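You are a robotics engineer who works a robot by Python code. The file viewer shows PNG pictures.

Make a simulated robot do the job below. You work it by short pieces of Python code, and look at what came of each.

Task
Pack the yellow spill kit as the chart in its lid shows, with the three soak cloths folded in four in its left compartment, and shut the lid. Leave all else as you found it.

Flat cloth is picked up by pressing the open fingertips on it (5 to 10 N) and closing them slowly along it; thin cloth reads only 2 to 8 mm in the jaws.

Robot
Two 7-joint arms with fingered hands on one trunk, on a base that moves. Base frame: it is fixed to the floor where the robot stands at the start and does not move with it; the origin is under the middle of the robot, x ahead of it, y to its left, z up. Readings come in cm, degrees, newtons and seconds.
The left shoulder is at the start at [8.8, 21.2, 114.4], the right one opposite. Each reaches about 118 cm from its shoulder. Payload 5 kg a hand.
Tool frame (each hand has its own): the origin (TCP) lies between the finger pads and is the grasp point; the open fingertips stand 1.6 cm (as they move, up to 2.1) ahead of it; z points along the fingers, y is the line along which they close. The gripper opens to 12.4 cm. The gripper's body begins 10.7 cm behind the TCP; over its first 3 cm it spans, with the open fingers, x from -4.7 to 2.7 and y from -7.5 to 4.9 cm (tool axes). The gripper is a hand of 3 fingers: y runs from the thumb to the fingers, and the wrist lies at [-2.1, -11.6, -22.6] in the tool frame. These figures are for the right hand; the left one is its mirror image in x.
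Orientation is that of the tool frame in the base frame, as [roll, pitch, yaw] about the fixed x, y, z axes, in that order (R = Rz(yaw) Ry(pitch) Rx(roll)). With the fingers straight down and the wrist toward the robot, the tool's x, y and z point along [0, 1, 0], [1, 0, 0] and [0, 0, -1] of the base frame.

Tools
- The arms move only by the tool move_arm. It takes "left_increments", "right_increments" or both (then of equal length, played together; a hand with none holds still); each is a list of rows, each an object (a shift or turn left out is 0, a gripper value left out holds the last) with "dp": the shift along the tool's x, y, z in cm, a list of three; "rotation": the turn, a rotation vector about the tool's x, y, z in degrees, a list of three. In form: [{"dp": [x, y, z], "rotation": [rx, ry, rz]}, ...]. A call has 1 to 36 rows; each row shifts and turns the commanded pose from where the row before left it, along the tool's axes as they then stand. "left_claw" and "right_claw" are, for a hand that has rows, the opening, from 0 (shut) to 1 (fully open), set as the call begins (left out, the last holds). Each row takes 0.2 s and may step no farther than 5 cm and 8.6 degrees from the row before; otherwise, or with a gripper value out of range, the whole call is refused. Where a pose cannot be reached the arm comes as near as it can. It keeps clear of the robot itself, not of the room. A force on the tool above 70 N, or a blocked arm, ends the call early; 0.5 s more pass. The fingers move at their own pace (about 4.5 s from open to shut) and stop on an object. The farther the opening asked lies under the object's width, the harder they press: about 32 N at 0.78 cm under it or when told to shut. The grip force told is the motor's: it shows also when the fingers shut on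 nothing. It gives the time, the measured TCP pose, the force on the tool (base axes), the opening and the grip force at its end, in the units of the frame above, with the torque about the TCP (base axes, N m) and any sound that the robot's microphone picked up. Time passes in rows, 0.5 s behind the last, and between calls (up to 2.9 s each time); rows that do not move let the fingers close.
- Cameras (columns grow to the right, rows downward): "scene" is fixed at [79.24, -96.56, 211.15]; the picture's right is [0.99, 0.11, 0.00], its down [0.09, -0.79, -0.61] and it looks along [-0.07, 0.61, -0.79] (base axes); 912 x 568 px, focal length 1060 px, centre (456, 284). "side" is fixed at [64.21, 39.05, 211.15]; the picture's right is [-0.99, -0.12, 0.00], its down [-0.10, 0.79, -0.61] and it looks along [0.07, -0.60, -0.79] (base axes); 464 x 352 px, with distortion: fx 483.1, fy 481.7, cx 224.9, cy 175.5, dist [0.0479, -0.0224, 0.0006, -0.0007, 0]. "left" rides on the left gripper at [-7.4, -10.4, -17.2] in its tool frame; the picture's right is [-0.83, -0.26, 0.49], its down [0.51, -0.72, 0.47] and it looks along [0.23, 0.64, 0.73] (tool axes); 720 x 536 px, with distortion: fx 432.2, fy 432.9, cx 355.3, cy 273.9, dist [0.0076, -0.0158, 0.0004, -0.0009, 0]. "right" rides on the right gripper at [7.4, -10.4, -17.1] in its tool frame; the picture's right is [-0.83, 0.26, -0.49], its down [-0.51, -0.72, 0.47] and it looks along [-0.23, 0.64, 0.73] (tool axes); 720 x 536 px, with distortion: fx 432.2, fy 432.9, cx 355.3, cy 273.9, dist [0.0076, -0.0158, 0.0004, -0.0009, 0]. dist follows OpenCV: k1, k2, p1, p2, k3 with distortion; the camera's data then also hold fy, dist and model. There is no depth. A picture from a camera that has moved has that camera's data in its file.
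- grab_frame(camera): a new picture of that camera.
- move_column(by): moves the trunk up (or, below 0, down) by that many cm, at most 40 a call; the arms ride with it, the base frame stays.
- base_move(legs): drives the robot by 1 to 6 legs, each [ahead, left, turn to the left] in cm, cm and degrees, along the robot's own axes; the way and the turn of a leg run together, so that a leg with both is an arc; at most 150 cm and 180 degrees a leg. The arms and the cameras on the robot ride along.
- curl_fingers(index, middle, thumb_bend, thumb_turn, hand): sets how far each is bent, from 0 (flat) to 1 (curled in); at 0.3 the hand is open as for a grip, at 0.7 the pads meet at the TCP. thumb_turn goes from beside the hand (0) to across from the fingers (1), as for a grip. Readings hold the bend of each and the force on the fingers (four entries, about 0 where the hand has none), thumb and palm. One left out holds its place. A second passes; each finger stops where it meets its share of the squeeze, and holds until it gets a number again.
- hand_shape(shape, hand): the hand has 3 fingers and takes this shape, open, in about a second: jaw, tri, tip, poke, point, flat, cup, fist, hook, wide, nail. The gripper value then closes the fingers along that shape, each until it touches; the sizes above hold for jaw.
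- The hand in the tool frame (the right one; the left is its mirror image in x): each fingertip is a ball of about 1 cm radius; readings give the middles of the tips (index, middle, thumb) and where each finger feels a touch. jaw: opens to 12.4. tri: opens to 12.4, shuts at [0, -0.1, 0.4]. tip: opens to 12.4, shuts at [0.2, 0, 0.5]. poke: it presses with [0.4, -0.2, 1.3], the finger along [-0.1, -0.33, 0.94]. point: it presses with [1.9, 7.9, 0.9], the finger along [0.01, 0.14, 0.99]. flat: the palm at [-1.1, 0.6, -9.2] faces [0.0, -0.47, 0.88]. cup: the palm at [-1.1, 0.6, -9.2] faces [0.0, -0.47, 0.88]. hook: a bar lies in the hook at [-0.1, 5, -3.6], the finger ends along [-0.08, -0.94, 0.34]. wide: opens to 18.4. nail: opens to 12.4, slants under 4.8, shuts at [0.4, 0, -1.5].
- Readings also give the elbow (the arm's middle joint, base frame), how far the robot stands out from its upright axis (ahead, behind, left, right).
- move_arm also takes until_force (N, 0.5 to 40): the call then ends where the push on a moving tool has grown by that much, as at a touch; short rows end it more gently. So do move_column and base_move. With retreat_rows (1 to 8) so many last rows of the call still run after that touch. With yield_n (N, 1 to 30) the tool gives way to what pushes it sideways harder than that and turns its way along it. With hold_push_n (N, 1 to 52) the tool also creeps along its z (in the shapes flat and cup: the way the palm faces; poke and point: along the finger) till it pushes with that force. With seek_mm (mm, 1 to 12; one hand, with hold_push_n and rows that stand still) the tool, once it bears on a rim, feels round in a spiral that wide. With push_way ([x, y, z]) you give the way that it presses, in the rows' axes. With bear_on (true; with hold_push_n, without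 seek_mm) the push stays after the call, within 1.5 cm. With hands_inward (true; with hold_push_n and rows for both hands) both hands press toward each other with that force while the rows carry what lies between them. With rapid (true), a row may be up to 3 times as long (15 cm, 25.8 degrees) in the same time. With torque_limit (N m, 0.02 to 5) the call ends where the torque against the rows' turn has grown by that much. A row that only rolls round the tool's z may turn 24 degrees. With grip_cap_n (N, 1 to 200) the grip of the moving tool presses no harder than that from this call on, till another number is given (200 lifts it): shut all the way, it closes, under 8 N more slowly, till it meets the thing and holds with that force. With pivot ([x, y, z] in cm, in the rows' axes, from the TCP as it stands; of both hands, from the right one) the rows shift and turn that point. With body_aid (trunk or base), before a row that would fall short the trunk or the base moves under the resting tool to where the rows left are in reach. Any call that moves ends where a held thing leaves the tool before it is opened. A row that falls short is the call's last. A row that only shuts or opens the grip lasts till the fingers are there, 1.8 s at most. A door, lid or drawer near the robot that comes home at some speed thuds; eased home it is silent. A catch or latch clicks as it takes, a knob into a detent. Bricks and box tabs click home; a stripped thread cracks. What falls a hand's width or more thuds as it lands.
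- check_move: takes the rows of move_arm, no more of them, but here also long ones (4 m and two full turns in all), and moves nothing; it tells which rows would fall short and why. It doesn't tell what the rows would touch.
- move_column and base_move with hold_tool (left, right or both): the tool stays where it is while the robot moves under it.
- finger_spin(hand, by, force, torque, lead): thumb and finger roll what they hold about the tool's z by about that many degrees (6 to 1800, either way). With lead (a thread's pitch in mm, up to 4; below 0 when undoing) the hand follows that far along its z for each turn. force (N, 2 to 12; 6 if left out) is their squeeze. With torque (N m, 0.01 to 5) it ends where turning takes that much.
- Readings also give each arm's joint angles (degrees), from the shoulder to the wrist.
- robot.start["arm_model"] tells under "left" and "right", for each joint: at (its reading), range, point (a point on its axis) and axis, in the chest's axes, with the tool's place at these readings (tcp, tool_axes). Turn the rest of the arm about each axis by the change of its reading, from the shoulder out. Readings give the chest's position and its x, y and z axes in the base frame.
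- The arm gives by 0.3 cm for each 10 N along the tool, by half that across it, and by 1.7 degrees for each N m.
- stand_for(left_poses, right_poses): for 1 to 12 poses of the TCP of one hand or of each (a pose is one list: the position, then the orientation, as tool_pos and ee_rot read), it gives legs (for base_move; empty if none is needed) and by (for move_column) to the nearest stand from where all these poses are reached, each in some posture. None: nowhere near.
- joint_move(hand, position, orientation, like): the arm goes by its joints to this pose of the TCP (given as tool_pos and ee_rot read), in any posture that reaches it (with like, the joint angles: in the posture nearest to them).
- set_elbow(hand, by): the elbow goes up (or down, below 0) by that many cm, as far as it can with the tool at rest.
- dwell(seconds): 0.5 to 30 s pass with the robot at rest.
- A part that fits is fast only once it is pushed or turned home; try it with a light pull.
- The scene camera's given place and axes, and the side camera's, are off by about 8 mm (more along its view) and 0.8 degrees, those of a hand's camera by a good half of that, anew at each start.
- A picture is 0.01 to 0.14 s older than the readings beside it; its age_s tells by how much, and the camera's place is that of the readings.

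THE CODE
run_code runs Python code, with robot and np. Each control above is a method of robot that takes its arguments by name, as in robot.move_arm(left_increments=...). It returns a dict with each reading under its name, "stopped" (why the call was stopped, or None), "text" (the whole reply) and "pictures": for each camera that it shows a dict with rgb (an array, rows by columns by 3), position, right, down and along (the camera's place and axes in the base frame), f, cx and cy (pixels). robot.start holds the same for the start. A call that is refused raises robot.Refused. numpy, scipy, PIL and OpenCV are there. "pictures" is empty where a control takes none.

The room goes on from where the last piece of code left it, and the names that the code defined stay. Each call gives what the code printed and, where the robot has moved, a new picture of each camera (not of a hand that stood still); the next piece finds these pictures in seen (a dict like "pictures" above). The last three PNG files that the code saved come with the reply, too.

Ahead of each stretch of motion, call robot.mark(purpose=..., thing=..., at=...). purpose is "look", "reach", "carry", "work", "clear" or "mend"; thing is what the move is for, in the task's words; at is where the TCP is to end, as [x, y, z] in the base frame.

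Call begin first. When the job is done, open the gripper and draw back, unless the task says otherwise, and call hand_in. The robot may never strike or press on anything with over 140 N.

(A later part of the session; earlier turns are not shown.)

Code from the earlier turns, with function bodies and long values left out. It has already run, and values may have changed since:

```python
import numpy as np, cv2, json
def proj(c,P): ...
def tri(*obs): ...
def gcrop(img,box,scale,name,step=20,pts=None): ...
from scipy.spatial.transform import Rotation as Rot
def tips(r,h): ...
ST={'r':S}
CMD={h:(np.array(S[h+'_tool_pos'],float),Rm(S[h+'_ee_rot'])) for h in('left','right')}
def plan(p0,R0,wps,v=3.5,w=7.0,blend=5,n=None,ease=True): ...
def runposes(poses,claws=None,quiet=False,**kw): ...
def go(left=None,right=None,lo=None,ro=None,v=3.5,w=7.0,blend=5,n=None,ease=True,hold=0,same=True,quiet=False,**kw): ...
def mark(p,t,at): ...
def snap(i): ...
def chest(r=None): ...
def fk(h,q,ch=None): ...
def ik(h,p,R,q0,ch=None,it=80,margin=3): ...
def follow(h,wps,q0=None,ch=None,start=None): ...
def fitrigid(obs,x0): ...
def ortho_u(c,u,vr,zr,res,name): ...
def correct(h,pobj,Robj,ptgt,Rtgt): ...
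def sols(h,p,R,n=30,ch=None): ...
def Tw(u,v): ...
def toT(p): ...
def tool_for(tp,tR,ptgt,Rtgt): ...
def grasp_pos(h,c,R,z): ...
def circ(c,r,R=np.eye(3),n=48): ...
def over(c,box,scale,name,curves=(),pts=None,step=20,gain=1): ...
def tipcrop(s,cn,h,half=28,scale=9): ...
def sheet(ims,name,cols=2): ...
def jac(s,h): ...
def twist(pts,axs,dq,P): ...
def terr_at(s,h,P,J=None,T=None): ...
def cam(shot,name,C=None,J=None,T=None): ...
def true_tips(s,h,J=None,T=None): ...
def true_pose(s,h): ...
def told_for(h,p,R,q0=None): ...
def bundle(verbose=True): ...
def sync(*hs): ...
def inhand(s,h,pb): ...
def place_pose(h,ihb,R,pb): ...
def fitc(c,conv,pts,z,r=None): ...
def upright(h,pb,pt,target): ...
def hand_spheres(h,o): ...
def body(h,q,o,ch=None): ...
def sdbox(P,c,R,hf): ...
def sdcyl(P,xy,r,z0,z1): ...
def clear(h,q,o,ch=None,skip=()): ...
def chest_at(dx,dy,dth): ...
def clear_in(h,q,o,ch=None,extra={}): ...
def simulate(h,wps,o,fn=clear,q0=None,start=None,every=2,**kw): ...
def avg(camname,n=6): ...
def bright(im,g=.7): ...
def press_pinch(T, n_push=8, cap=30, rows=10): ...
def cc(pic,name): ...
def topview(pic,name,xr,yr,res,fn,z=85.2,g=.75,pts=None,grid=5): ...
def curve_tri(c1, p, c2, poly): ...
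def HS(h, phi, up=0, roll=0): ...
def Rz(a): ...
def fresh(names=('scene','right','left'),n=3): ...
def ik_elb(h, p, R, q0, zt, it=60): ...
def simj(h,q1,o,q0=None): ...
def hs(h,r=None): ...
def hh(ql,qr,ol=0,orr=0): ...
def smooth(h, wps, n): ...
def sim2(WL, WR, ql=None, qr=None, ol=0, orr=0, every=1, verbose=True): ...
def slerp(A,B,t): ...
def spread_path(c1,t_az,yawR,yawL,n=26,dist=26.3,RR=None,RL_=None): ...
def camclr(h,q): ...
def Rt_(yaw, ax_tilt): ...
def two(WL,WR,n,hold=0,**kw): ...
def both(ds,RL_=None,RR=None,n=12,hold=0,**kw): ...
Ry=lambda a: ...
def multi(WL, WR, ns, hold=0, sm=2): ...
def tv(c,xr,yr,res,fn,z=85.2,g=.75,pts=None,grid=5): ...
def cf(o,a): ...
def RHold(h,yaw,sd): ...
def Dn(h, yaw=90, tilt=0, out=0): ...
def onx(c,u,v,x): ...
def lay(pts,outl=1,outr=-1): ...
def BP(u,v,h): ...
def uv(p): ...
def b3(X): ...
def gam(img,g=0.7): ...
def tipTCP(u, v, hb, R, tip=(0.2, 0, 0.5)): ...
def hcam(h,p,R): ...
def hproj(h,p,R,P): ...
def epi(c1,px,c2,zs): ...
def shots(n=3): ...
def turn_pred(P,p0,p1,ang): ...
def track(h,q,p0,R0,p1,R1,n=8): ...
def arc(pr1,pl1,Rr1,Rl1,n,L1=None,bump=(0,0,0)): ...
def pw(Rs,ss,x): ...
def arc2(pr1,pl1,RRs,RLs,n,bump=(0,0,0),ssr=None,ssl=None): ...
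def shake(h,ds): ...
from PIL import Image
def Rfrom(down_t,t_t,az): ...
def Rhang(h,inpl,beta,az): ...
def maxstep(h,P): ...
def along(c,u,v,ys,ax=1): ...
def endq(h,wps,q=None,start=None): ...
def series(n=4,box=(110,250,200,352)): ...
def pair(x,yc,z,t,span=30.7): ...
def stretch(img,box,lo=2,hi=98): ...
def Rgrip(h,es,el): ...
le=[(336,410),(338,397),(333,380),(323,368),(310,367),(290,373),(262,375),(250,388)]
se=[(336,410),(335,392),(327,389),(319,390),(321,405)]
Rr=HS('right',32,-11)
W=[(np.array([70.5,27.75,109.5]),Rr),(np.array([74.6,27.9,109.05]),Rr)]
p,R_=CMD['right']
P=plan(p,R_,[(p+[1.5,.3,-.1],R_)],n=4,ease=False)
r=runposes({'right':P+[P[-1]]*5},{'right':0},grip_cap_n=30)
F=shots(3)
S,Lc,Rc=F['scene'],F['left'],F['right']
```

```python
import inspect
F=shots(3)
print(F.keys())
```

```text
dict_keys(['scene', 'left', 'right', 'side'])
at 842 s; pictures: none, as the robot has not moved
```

```python
Image.fromarray(F['right']['rgb']).resize((1080,804),Image.BICUBIC).save('a.png')
Image.fromarray(F['left']['rgb']).resize((1080,804),Image.BICUBIC).save('b.png')
c1=Image.fromarray(F['scene']['rgb']);
px=proj(F['scene'],[[75,30,105]]);print(px)
px2=proj(F['side'],[[75,30,105]]);print(px2)
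a=c1.crop((int(px[0,0])-120,max(int(px[0,1])-80,0),int(px[0,0])+120,max(int(px[0,1])-80,0)+240)).resize((720,720),Image.BICUBIC)
b=Image.fromarray(F['side']['rgb']).crop((int(px2[0,0])-70,max(int(px2[0,1])-70,0),int(px2[0,0])+70,max(int(px2[0,1])-70,0)+140)).resize((720,720),Image.BICUBIC)
im=Image.new('RGB',(1440,720));im.paste(a,(0,0));im.paste(b,(720,0));im.save('c.png')
r=ST['r'];print(r['text'])
```

```text
[[503.79  48.42]]
[[173.07 479.9 ]]
clock: 839.7
left_tool_pos: [74.28, 35.23, 111.25]
left_ee_rot: [-135.4, -22.1, -155.2]
left_ft_force: [0.4, 1.3, -0.8]
left_mean force: [0.32, 1.39, -0.78]
left_torque: [-0.23, 0.08, -0.03]
left_opening: 0.0
left_finger_force: 30.2
left_shape: jaw
left_bend: [0.67, 0.71, 0.7, 1.0]
left_finger forces: [0.0, 0.0, 0.1, 0.0, 0.1, 0.1]
left_fingertips: [[-0.98, 0.77, 0.58], [1.47, 0.58, 0.33], [0.03, -0.72, 0.43]]
left_joint angles: [132.3, 62.1, -105.9, 87.0, 120.1, -98.6, 141.9]
left_elbow: [35.69, 59.7, 133.71]
right_tool_pos: [76.11, 28.18, 109.02]
right_ee_rot: [178.9, -79.4, 33.0]
right_ft_force: [-4.0, -0.8, -0.4]
right_mean force: [-3.96, -0.48, -0.45]
right_torque: [-0.03, -0.1, 0.06]
right_opening: 0.0
right_finger_force: 30.4
right_shape: jaw
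right_bend: [0.69, 0.72, 0.7, 1.0]
right_finger forces: [0.1, 0.0, 0.0, 0.1, 0.1, 0.0]
right_fingertips: [[0.88, 0.52, 0.62], [-1.51, 0.17, 0.31], [-0.18, -0.35, 0.32]]
right_joint angles: [81.0, -3.2, -79.5, 98.9, -26.9, -101.7, 159.3]
right_elbow: [51.1, -17.1, 101.21]
right joints allow a turn about the tool's z of: [60.0, -250.0]
trunk travel left (down, up): [-46.1, 10.2]
robot x, y, heading: [4.27, -2.21, 0.2]
stands out: [83.0, 26.0, 70.0, 28.0]
chest position: [9.26, -2.03, 127.73]
chest axes: [[0.9097, -0.0013, -0.4153], [0.0015, 1.0, 0.0], [0.4153, -0.0006, 0.9097]]
at 842 s; pictures: a.png, b.png, c.png
```

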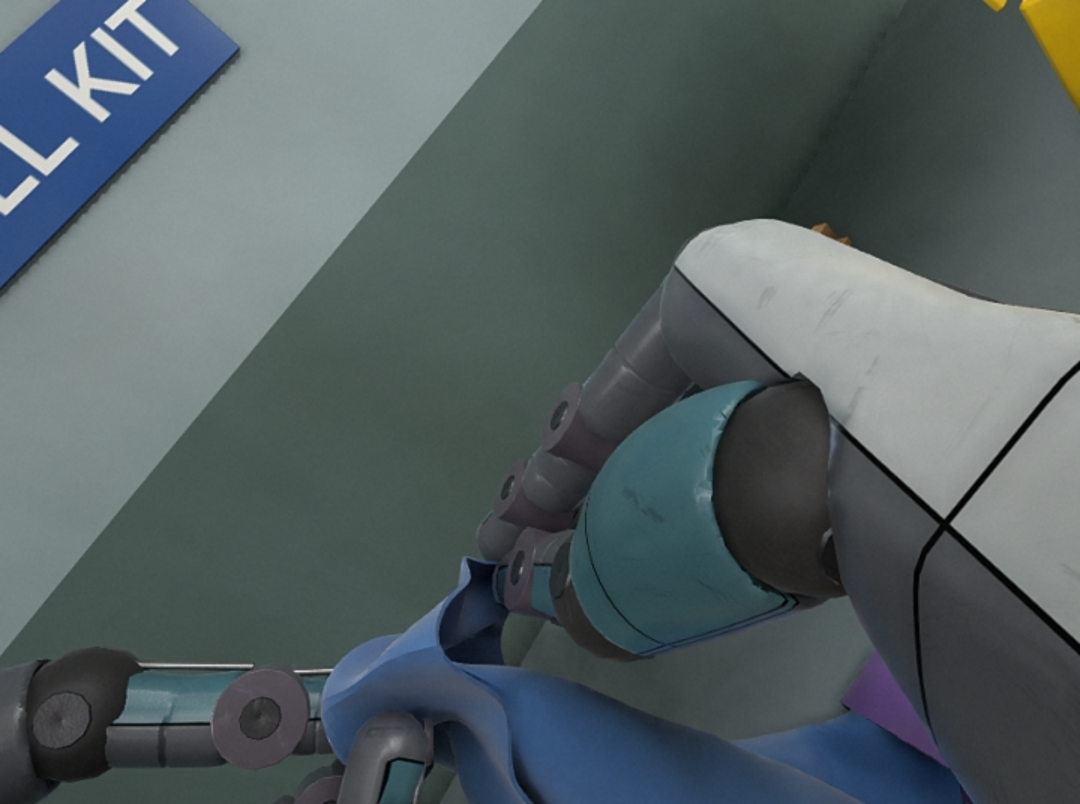

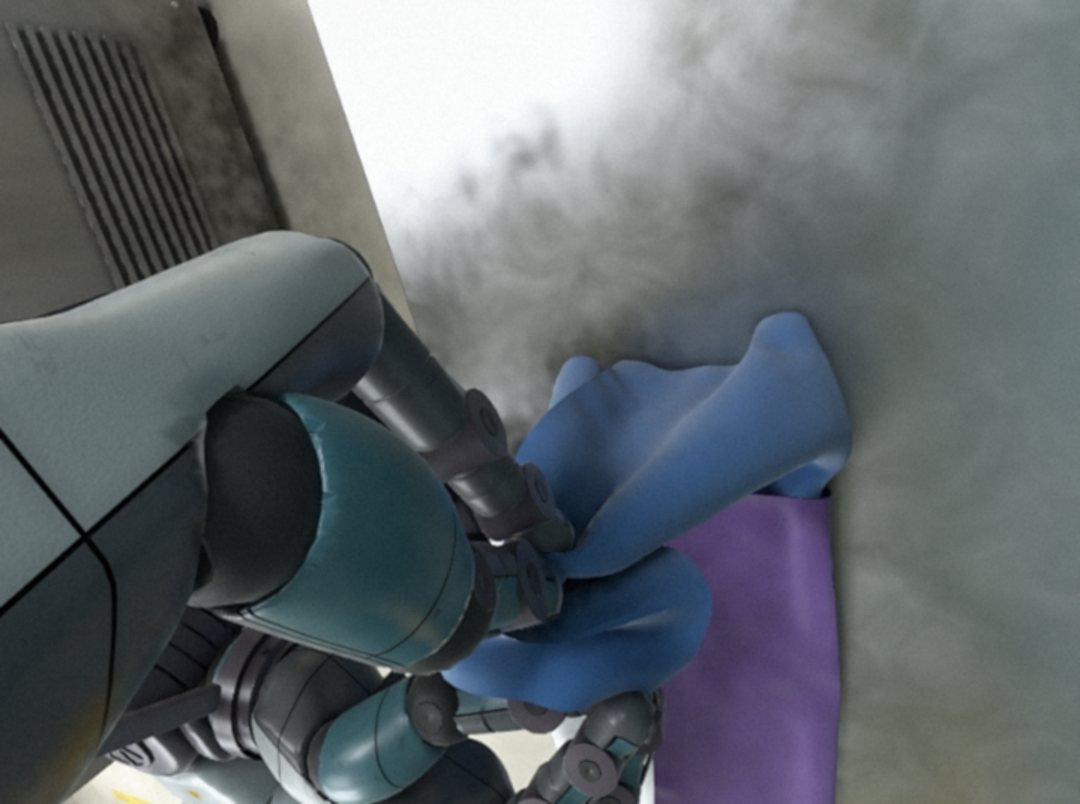

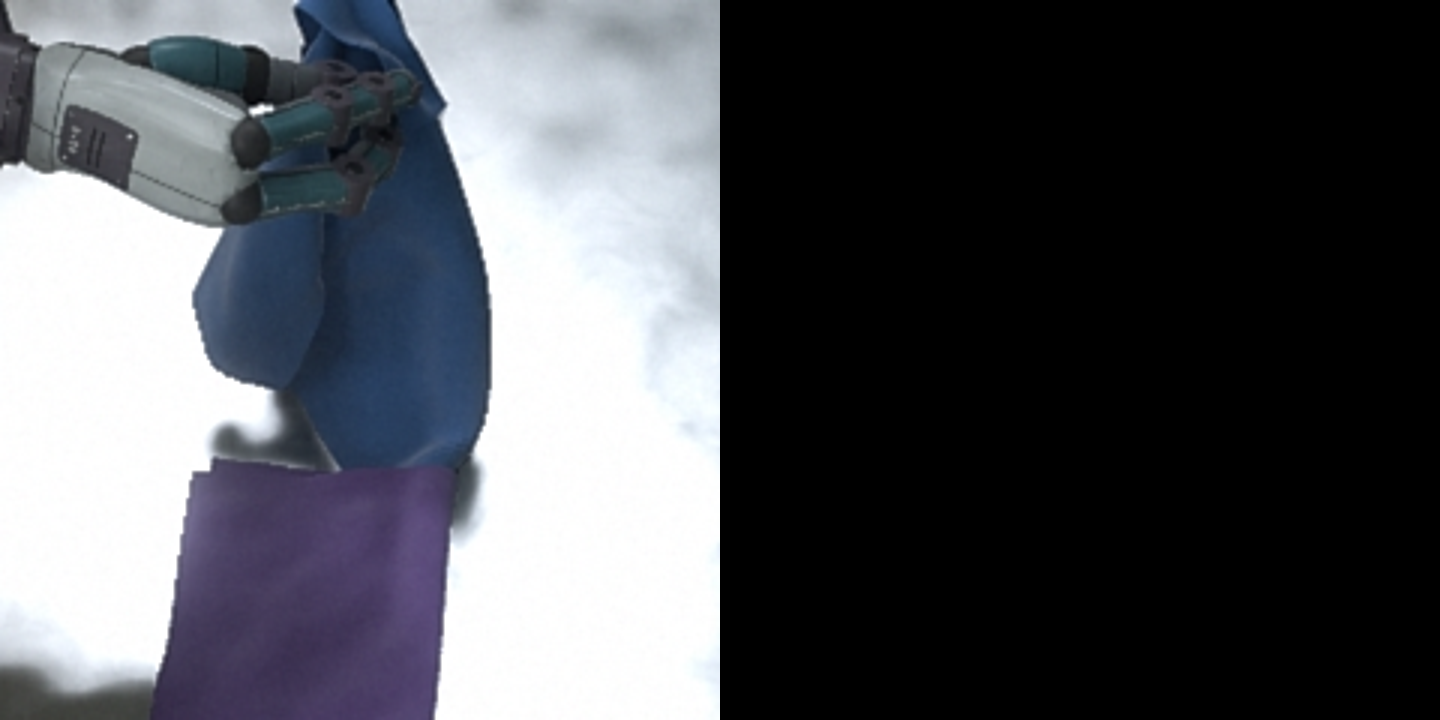

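```python
F=shots(5)
tp=tips(ST['r'],'right');print(tp)
gcrop(gam(F['right']['rgb']) if False else F['right']['rgb'],(200,320,440,536),4.5,'a.png',pts=proj(F['right'],tp))
gcrop(F['left']['rgb'],(260,330,500,536),4.5,'b.png',pts=proj(F['left'],tp))
gcrop(F['scene']['rgb'],(450,0,570,110),8,'c.png',step=10,pts=proj(F['scene'],tp))
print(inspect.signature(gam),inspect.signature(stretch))
```

```text
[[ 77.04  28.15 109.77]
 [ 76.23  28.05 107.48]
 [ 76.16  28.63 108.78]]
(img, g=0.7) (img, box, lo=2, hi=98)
at 842 s; pictures: a.png, b.png, c.png
```

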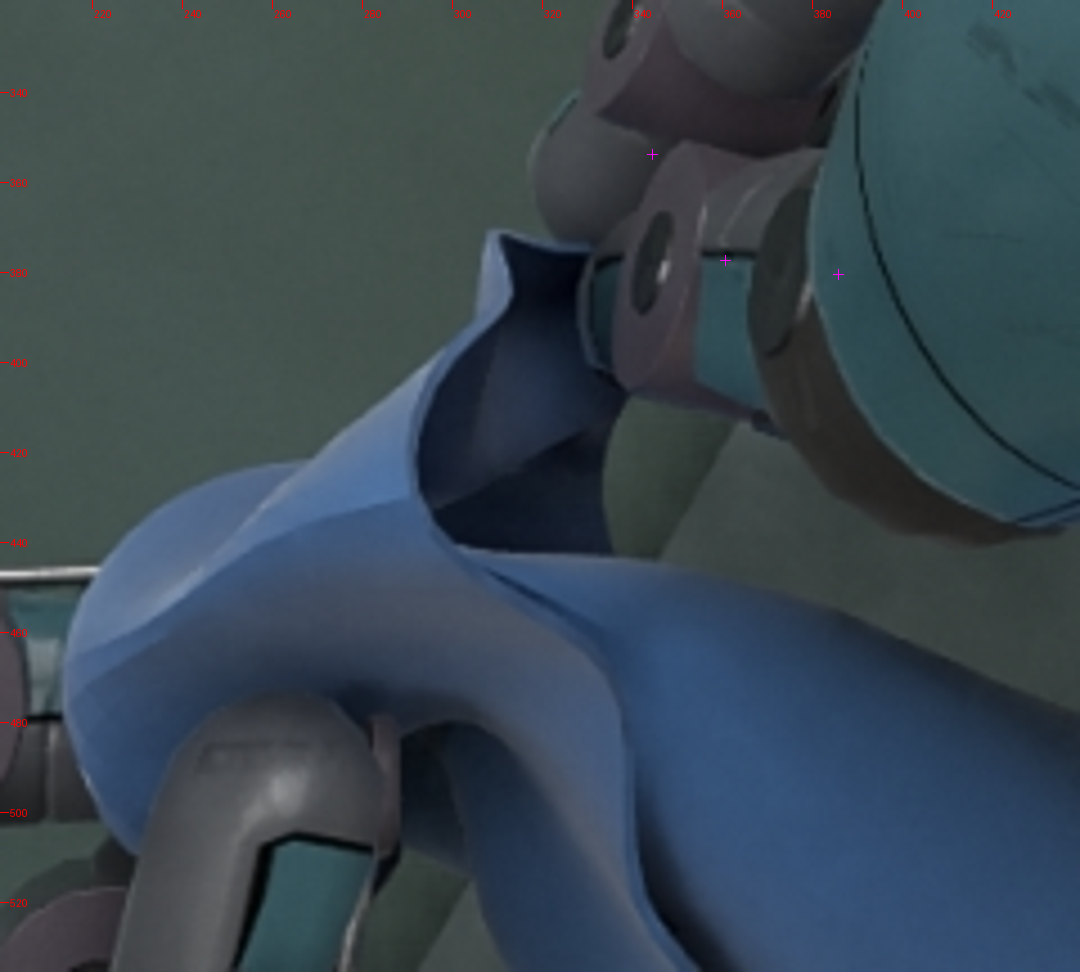

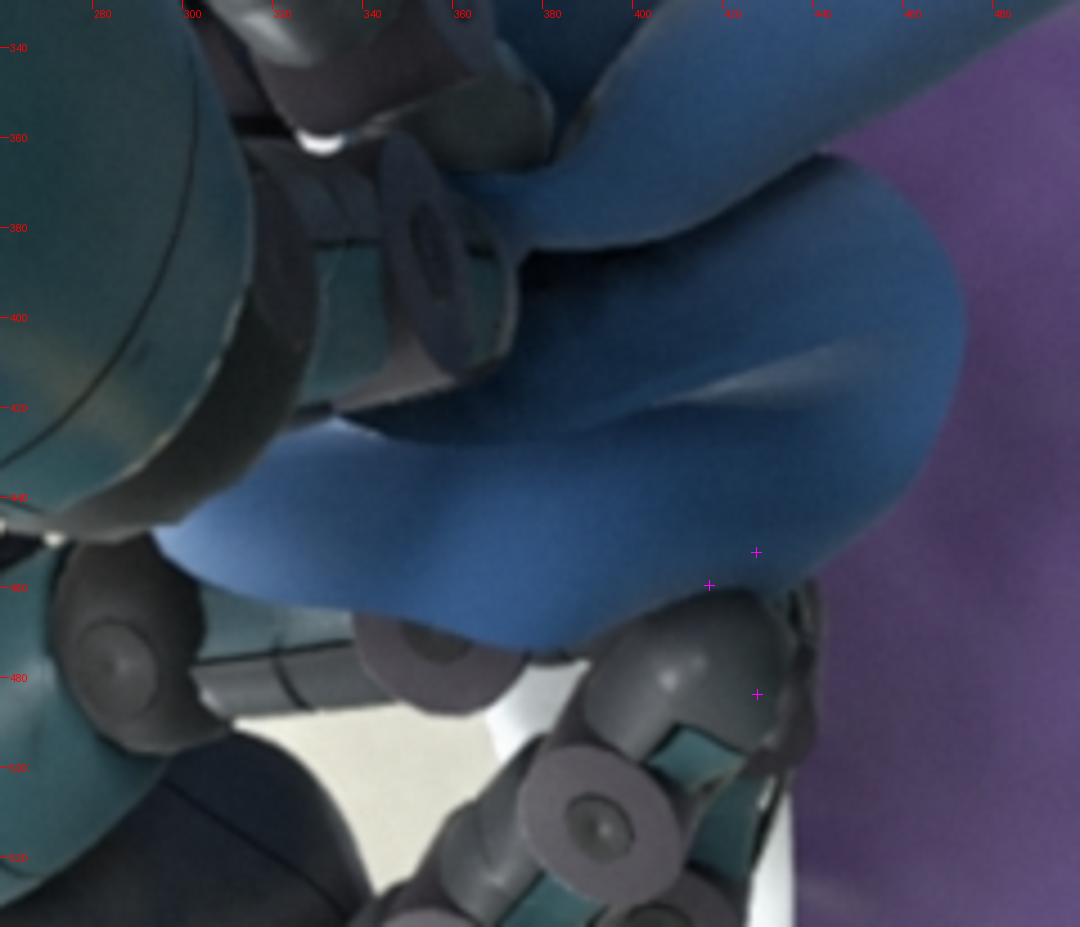

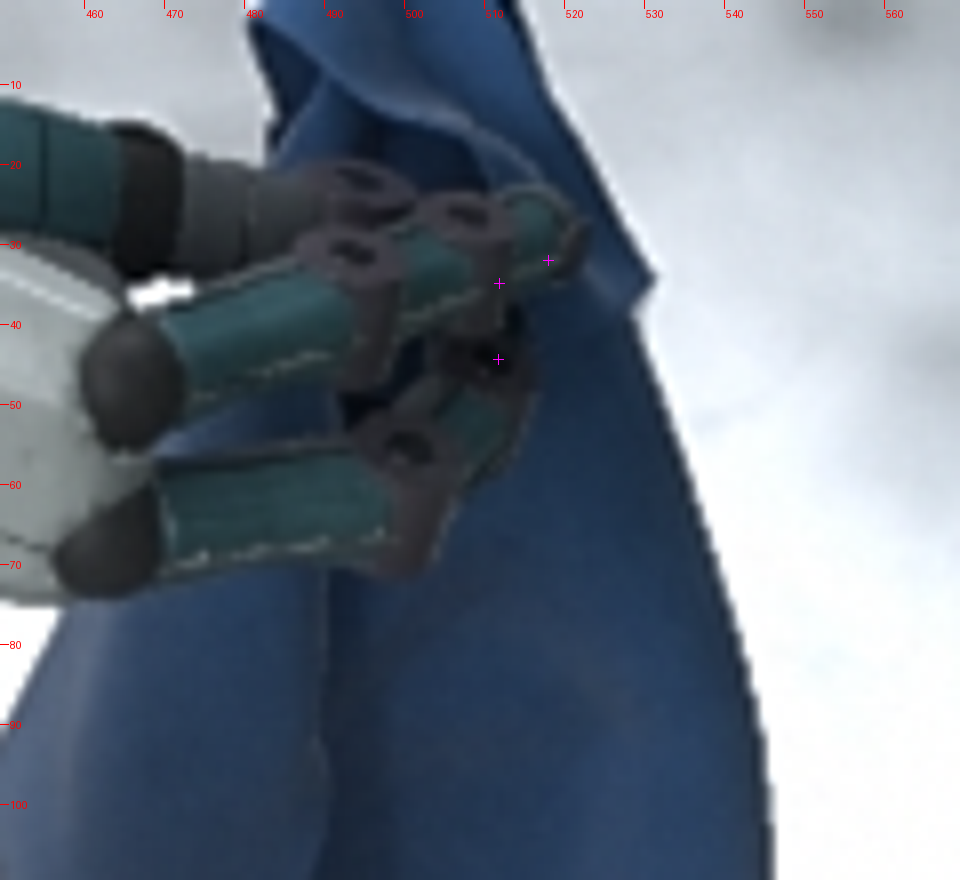

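```python
print(tri((F['right'],308,370),(F['scene'],531,34)))
p,R=CMD['right'];d=np.array([-.5,-.85,.1]);d/=np.linalg.norm(d)
p1=p+d*3.5
simulate('right',[(p1,R)],0)
mark('work','blue soak cloth',p1)
r=go(right=[(p1,R)],n=7,ease=False,until_force=3.0)
print(r['right_fingertips'],r['left_ft_force'],r['right_ft_force'])
F=shots(3)
tp=tips(ST['r'],'right')
gcrop(F['right']['rgb'],(200,320,440,536),4.5,'a.png',pts=proj(F['right'],tp))
gcrop(F['left']['rgb'],(260,330,500,536),4.5,'b.png',pts=proj(F['left'],tp))
gcrop(F['scene']['rgb'],(440,0,560,110),8,'c.png',step=10,pts=proj(F['scene'],tp))
```

```text
(array([ 79.17,  29.48, 109.35]), [0.7, 0.7])
{'box': (3.2, [74.0, 25.0, 109.0]), 'ik': (np.float64(-0.0), [75.0, 27.0, 109.0])} q [  80.    0.  -79.  105.  -27. -104.  158.] elb [ 51. -20. 101.]
right pos [ 74.41  25.13 109.43] rot [178.9 -79.3  33.1] F [-3.9  0.4 -0.4] T [-0.03 -0.13 -0.07] open 0.0 grip 30.4 elb [ 49. -19.  98.] q [  77.   -1.  -76.  105.  -31. -102.  154.]
  | right joints allow a turn about the tool's z of: [70.0, -250.0]
[[0.97, 0.6, 0.55], [-1.6, 0.09, 0.28], [-0.21, -0.46, 0.32]] [0.3, 0.8, -1.0] [-3.9, 0.4, -0.4]
at 844 s; pictures: scene, right, side, a.png, b.png, c.png
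```

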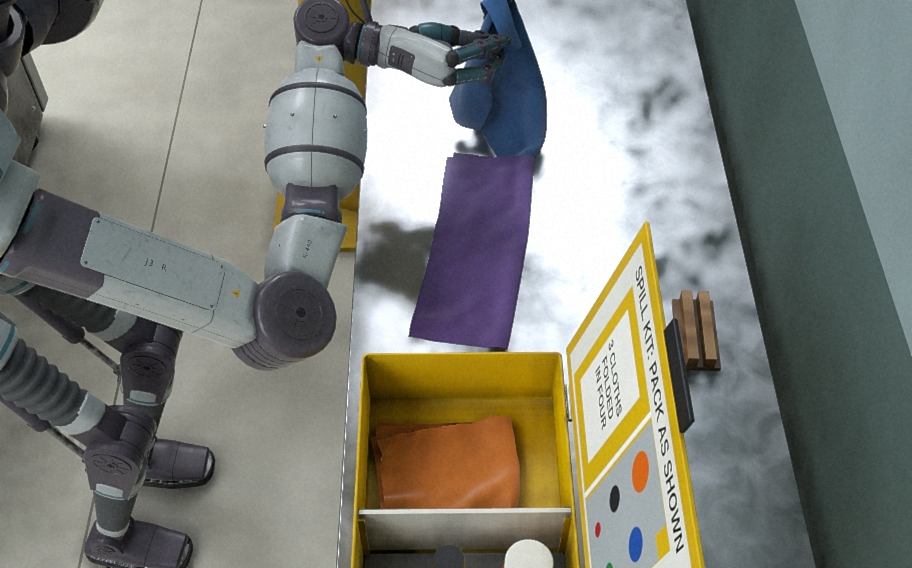

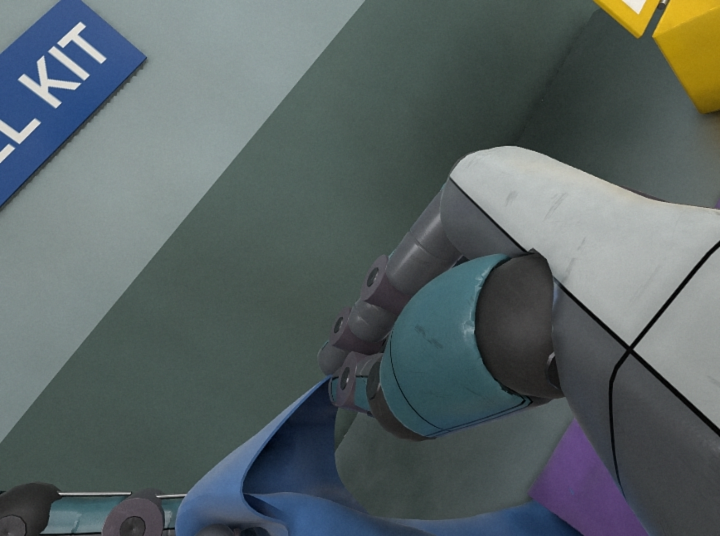

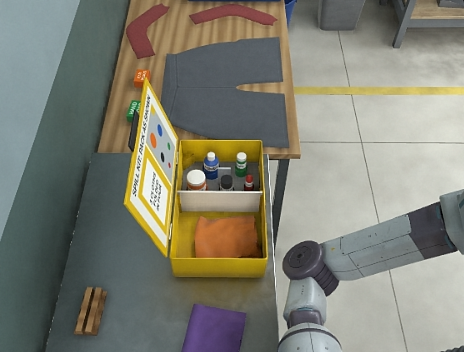

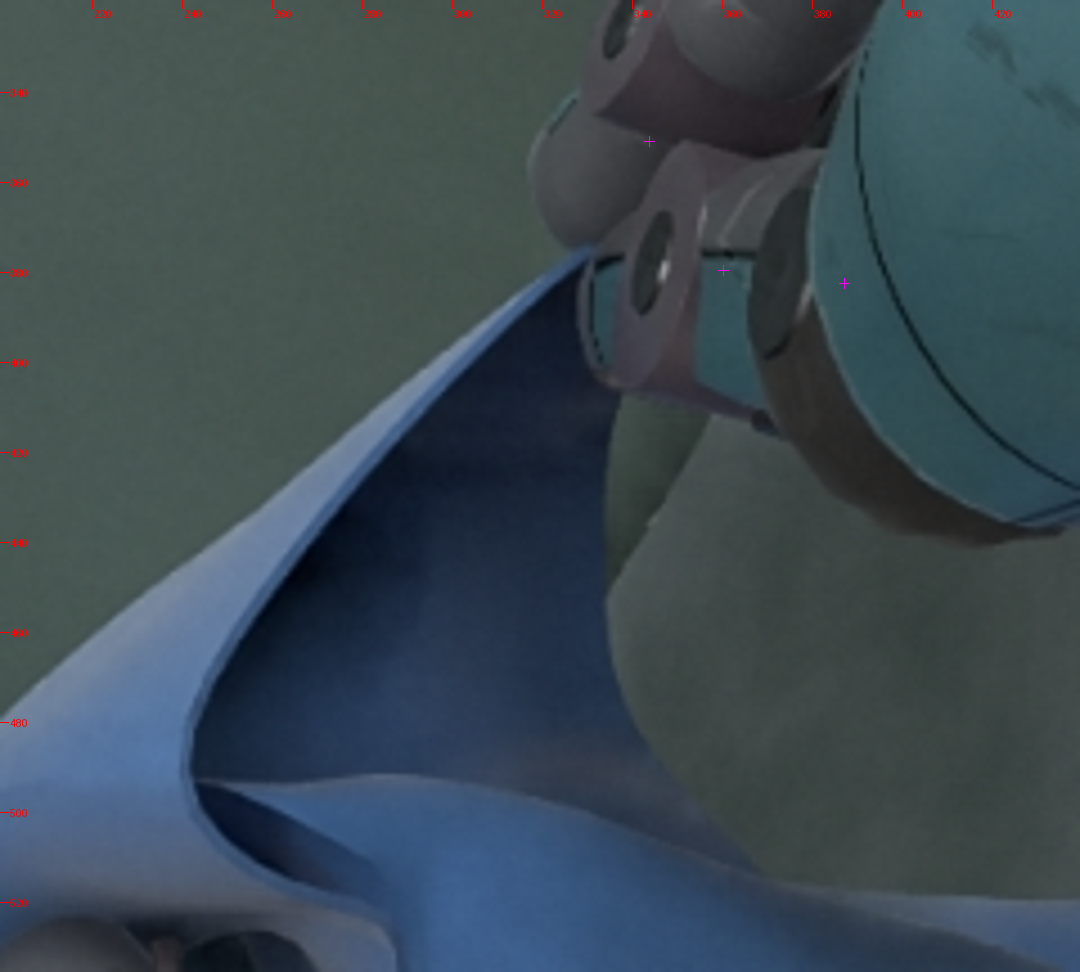

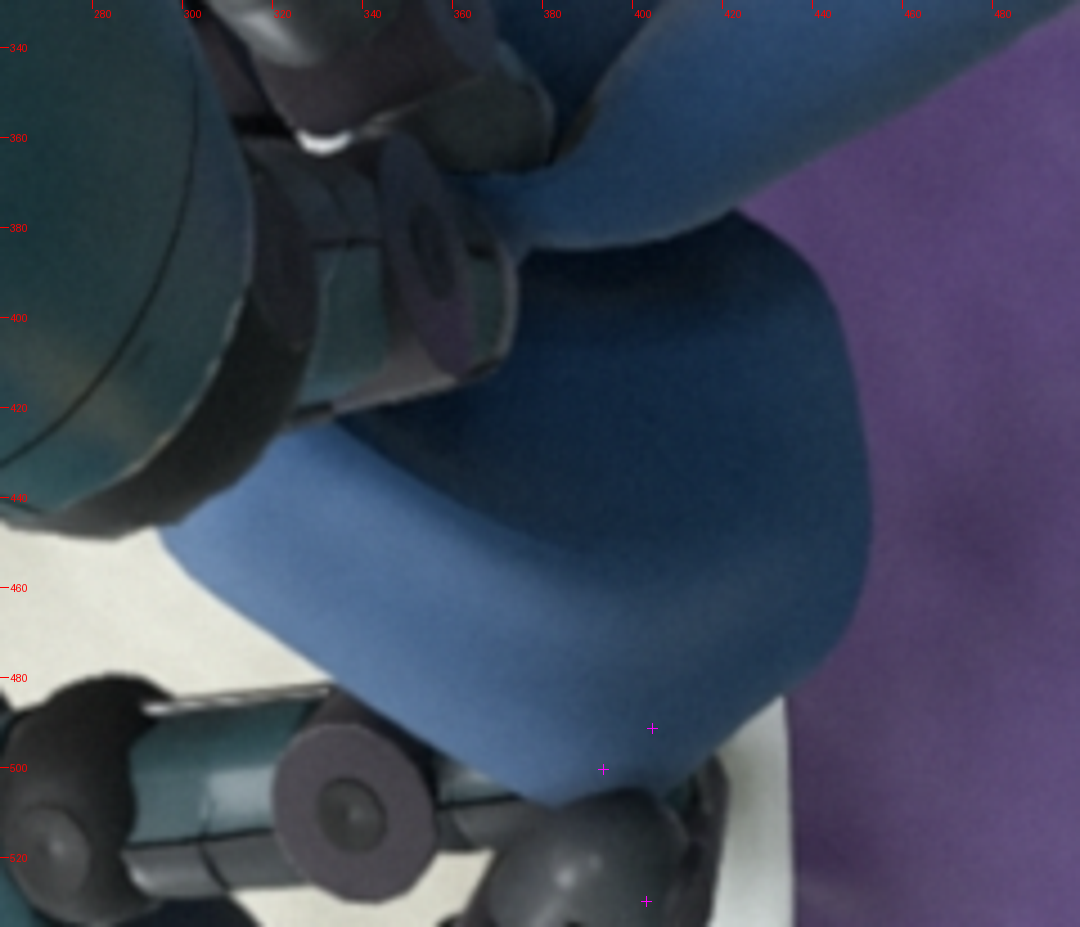

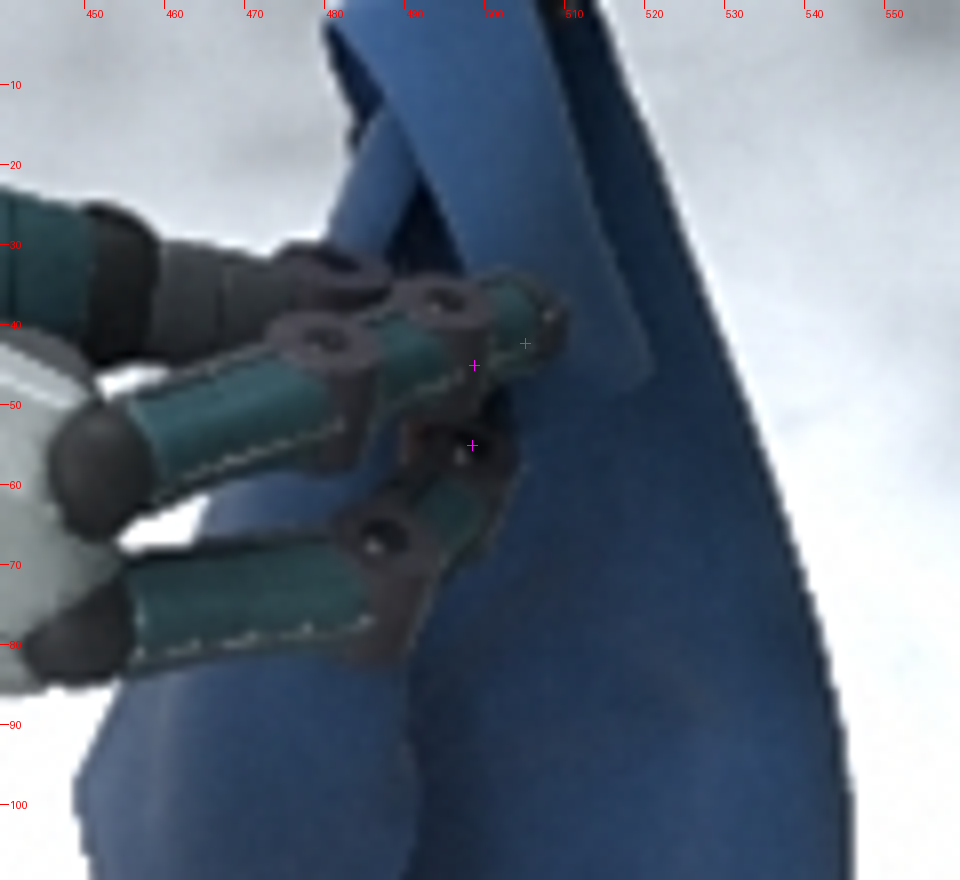

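```python
pl,Rl=CMD['left'];pr,Rr=CMD['right']
for az in(-55,-70,-90):
  RR=Rhang('right',28,0,az);print('az',az,np.degrees(Rot.from_matrix(Rr.T@RR).magnitude()))
  RLw=HS('left',-45,-22);print(np.degrees(Rot.from_matrix(Rl.T@RLw).magnitude()))
  WL=[(pl-Rl[:,2]*5.5,Rl),(np.array([71,50,112.]),slerp(Rl,RLw,.45)),(np.array([65,50,101.]),RLw)]
  WR=[(pr+[.3,0,3],slerp(Rr,RR,.06)),(np.array([75.5,28,120.]),slerp(Rr,RR,.5)),(np.array([76,33.,126.]),RR)]
  A,B=multi(WL,WR,[4,10,11])
  print(maxstep('left',A),maxstep('right',B))
  sim2(A,B,ol=4,every=6)
```

```text
az -55 131.65954854744822
103.26404260616815
(np.float64(1.38), np.float64(5.16)) (np.float64(0.82), np.float64(5.98))
0 L [ 74.  35. 112.] [ 132.   62. -106.   87.  120.  -99.  141.] [ 36.  60. 134.] R [ 74.  25. 109.] [  77.   -1.  -76.  105.  -30. -102.  154.] [ 49. -19.  98.] hh 6.6
6 L [ 73.  41. 114.] [ 136.   68. -105.   89.  113.  -99.  135.] [ 31.  62. 134.] R [ 75.  26. 114.] [  84.    1.  -74.  109.  -18. -101.  136.] [ 53. -21. 104.] hh 11.1
12 L [ 72.  48. 113.] [ 137.   83. -104.  103.   94.  -82.  122.] [ 20.  66. 130.] R [ 75.  27. 118.] [ 98.   2. -72. 107.   7. -98. 106.] [ 57. -22. 114.] hh 16.2
18 L [ 69.  50. 108.] [ 133.   98. -108.  118.   74.  -52.  114.] [  8.  67. 125.] R [ 76.  30. 122.] [111.  -2. -72.  96.  30. -96.  75.] [ 59. -18. 125.] hh 15.8
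24 L [ 66.  50. 102.] [ 139.  109. -130.  121.   32.  -15.  123.] [ -0.  65. 119.] R [ 76.  33. 125.] [122. -11. -74.  76.  47. -96.  40.] [ 57. -11. 134.] hh 22.0
26 L [ 65.  50. 101.] [ 145.  113. -138.  120.   25.  -11.  124.] [ -1.  64. 116.] R [ 76.  33. 126.] [124. -13. -75.  72.  50. -97.  34.] [ 56.  -9. 135.] hh 24.4
{'Rbox': (3.0, 5), 'hh': (6.6, 0), 'ikL': (-0.0, 0), 'ikR': (-0.0, 0)}
az -70 124.93339155574223
103.26404260616815
(np.float64(1.38), np.float64(5.16)) (np.float64(0.82), np.float64(5.68))
0 L [ 74.  35. 112.] [ 132.   62. -106.   87.  120.  -99.  141.] [ 36.  60. 134.] R [ 74.  25. 109.] [  77.   -1.  -76.  105.  -30. -102.  154.] [ 49. -19.  98.] hh 6.6
6 L [ 73.  41. 114.] [ 136.   68. -105.   89.  113.  -99.  135.] [ 31.  62. 134.] R [ 75.  26. 114.] [  84.    0.  -73.  108.  -17. -103.  136.] [ 53. -20. 103.] hh 11.1
12 L [ 72.  48. 113.] [ 137.   83. -104.  103.   94.  -82.  122.] [ 20.  66. 130.] R [ 75.  27. 118.] [  97.   -1.  -69.  105.    7. -104.  107.] [ 57. -19. 113.] hh 15.8
18 L [ 69.  50. 108.] [ 133.   98. -108.  118.   74.  -52.  114.] [  8.  67. 125.] R [ 76.  30. 122.] [ 109.   -7.  -68.   91.   27. -106.   78.] [ 58. -14. 124.] hh 13.5
24 L [ 66.  50. 102.] [ 139.  109. -130.  121.   32.  -15.  123.] [ -0.  65. 119.] R [ 76.  33. 125.] [ 120.  -17.  -71.   69.   41. -107.   46.] [ 56.  -6. 133.] hh 21.2
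26 L [ 65.  50. 101.] [ 145.  113. -138.  120.   25.  -11.  124.] [ -1.  64. 116.] R [ 76.  33. 126.] [ 122.  -19.  -72.   65.   43. -107.   41.] [ 55.  -4. 134.] hh 23.7
{'Rbox': (3.1, 5), 'hh': (6.6, 0), 'ikL': (-0.0, 0), 'ikR': (-0.0, 0)}
az -90 117.30279610562995
103.26404260616815
(np.float64(1.38), np.float64(5.16)) (np.float64(0.82), np.float64(5.33))
0 L [ 74.  35. 112.] [ 132.   62. -106.   87.  120.  -99.  141.] [ 36.  60. 134.] R [ 74.  25. 109.] [  77.   -1.  -76.  105.  -30. -102.  154.] [ 49. -19.  98.] hh 6.6
6 L [ 73.  41. 114.] [ 136.   68. -105.   89.  113.  -99.  135.] [ 31.  62. 134.] R [ 75.  26. 114.] [  83.   -1.  -72.  107.  -17. -106.  136.] [ 53. -19. 103.] hh 11.1
12 L [ 72.  48. 113.] [ 137.   83. -104.  103.   94.  -82.  122.] [ 20.  66. 130.] R [ 75.  27. 118.] [  95.   -5.  -66.  101.    6. -112.  109.] [ 56. -16. 113.] hh 13.9
18 L [ 69.  50. 108.] [ 133.   98. -108.  118.   74.  -52.  114.] [  8.  67. 125.] R [ 76.  30. 122.] [ 115.  -10.  -73.   83.   35. -112.   92.] [ 58. -12. 128.] hh 11.8
24 L [ 66.  50. 102.] [ 139.  109. -130.  121.   32.  -15.  123.] [ -0.  65. 119.] R [ 76.  33. 125.] [ 135.  -20.  -90.   59.   66. -105.   66.] [ 52.  -4. 142.] hh 22.4
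26 L [ 65.  50. 101.] [ 145.  113. -138.  120.   25.  -11.  124.] [ -1.  64. 116.] R [ 76.  33. 126.] [ 132.  -20.  -86.   58.   61. -108.   60.] [ 53.  -4. 141.] hh 25.5
{'Rbox': (3.3, 5), 'hh': (6.6, 0), 'ikL': (-0.0, 0), 'ikR': (-2.4, 26)}
at 844 s; pictures: none, as the robot has not moved
```

```python
pl,Rl=CMD['left'];pr,Rr=CMD['right']
RR=Rhang('right',28,0,-63);RLw=HS('left',-48,-24)
WL=[(pl-Rl[:,2]*5.5,Rl),(np.array([71.5,49,112.]),slerp(Rl,RLw,.45)),(np.array([67,50,102.]),RLw)]
WR=[(pr+[.3,0,2.5],slerp(Rr,RR,.05)),(np.array([75.5,28,119.]),slerp(Rr,RR,.5)),(np.array([76,33.,125.5]),RR)]
A,B=multi(WL,WR,[4,10,11])
A=[CMD['left']]*4+A;B=[CMD['right']]*4+B
sim2(A,B,ol=4,every=8)
mark('work','blue soak cloth',B[-1][0])
r=runposes({'left':A,'right':B},{'left':4.5/12.4})
F=shots(3)
```

```text
0 L [ 74.  35. 111.] [ 132.   62. -106.   87.  120.  -99.  142.] [ 36.  60. 134.] R [ 74.  25. 109.] [  76.   -1.  -76.  105.  -31. -102.  154.] [ 49. -19.  98.] hh 6.3
8 L [ 74.  39. 115.] [ 135.   64. -105.   84.  119. -103.  138.] [ 34.  61. 134.] R [ 75.  25. 112.] [  80.   -0.  -75.  107.  -25. -102.  146.] [ 51. -20. 100.] hh 10.2
16 L [ 72.  47. 113.] [ 137.   82. -104.  103.   95.  -82.  121.] [ 21.  66. 130.] R [ 75.  27. 118.] [  96.    1.  -71.  106.    6. -101.  107.] [ 57. -20. 113.] hh 15.1
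24 L [ 69.  50. 107.] [ 131.  100. -111.  119.   68.  -40.  109.] [  7.  67. 124.] R [ 76.  31. 123.] [ 113.   -7.  -71.   87.   34. -101.   66.] [ 58. -14. 127.] hh 13.5
30 L [ 67.  50. 102.] [ 140.  108. -133.  117.   35.   -9.  116.] [  2.  66. 120.] R [ 76.  33. 126.] [ 122.  -16.  -74.   69.   46. -102.   38.] [ 55.  -7. 134.] hh 21.5
{'Rbox': (3.0, 9), 'hh': (6.3, 0), 'ikL': (-0.0, 0), 'ikR': (-0.0, 0)}
left pos [ 67.    49.97 101.96] rot [180.   66.  132.1] F [-0.3  1.5 -0.7] T [-0.11 -0.12 -0.24] open 4.45 grip 0.1 elb [  1.  66. 119.] q [ 142.  108. -134.  117.   35.   -9.  116.]
right pos [ 75.98  32.88 125.65] rot [179.8  28.1 117.1] F [-0.4  0.2 -0.1] T [-0.03 -0.08 -0.02] open 0.0 grip 3.5 elb [ 54.  -8. 142.] q [134. -14. -88.  69.  63. -92.  45.]
  | left joints allow a turn about the tool's z of: [360.0, -170.0] | right joints allow a turn about the tool's z of: [40.0, -80.0]
at 852 s; pictures: scene, right, left, side
```

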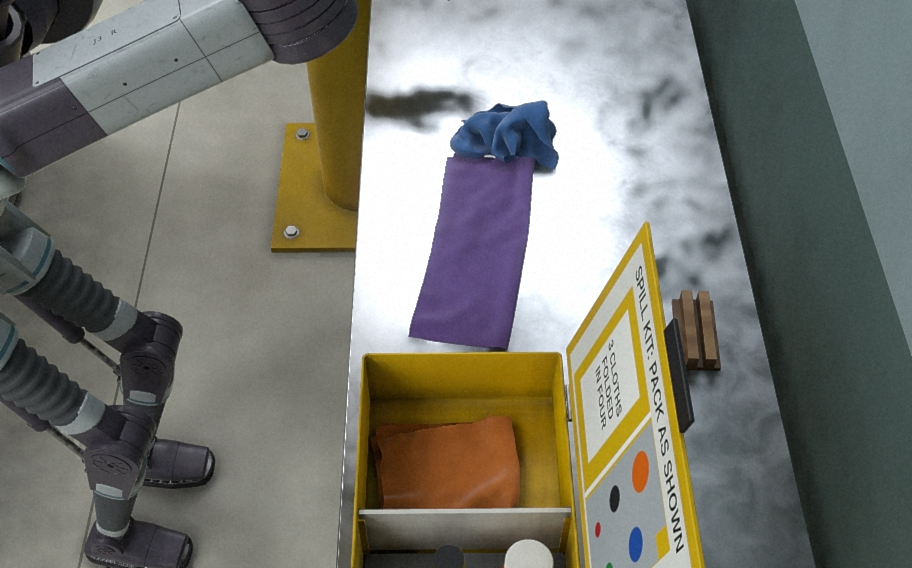

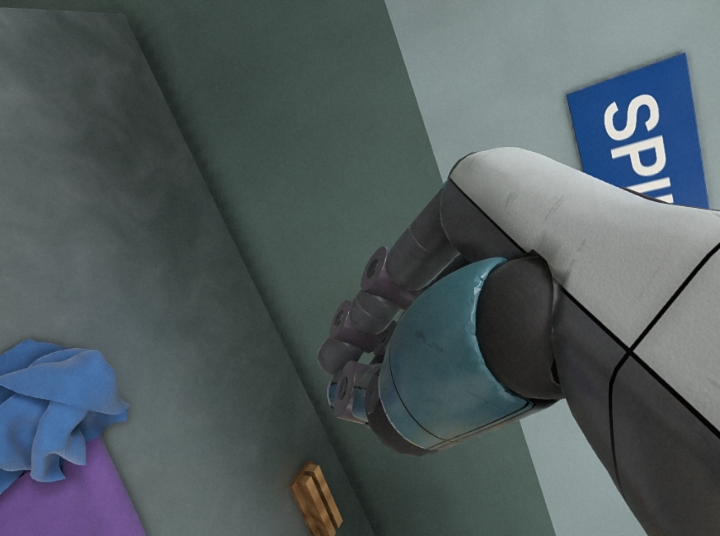

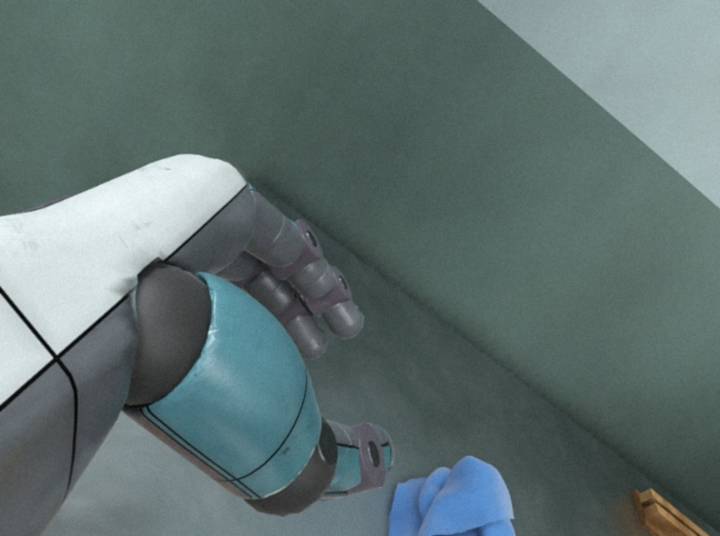

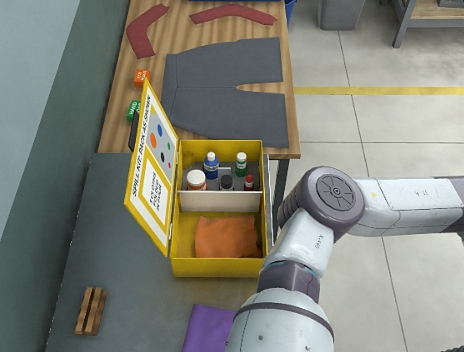

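```python
print(ST['r']['text'][:400])
F=shots(5)
gcrop(gam(F['scene']['rgb']),(435,85,575,185),7.5,'a.png',step=10)
gcrop(F['right']['rgb'],(0,320,180,500),5.5,'b.png')
gcrop(F['left']['rgb'],(360,436,540,536),6,'c.png')
for c in F: print(c,np.round(F[c]['position'],1))
```

```text
clock: 851.8
left_tool_pos: [67.0, 49.97, 101.96]
left_ee_rot: [180.0, 66.0, 132.1]
left_ft_force: [-0.3, 1.5, -0.7]
left_torque: [-0.11, -0.12, -0.24]
left_opening: 4.45
left_finger_force: 0.1
left_shape: jaw
left_bend: [0.55, 0.55, 0.56, 1.0]
left_finger forces: [0.2, 0.1, 0.0, 0.0, 0.0, 0.1]
left_fingertips: [[-0.86, 3.29, 0.54], [1.44, 3.22, 0.5], [0.04, -3.38, 0.48]]
left_joint angles: [141.7
scene [ 79.3 -96.9 211. ]
left [ 51.3  52.4 115.8]
right [ 60.5  41.4 137.1]
side [ 64.1  38.8 211.1]
at 852 s; pictures: a.png, b.png, c.png
```

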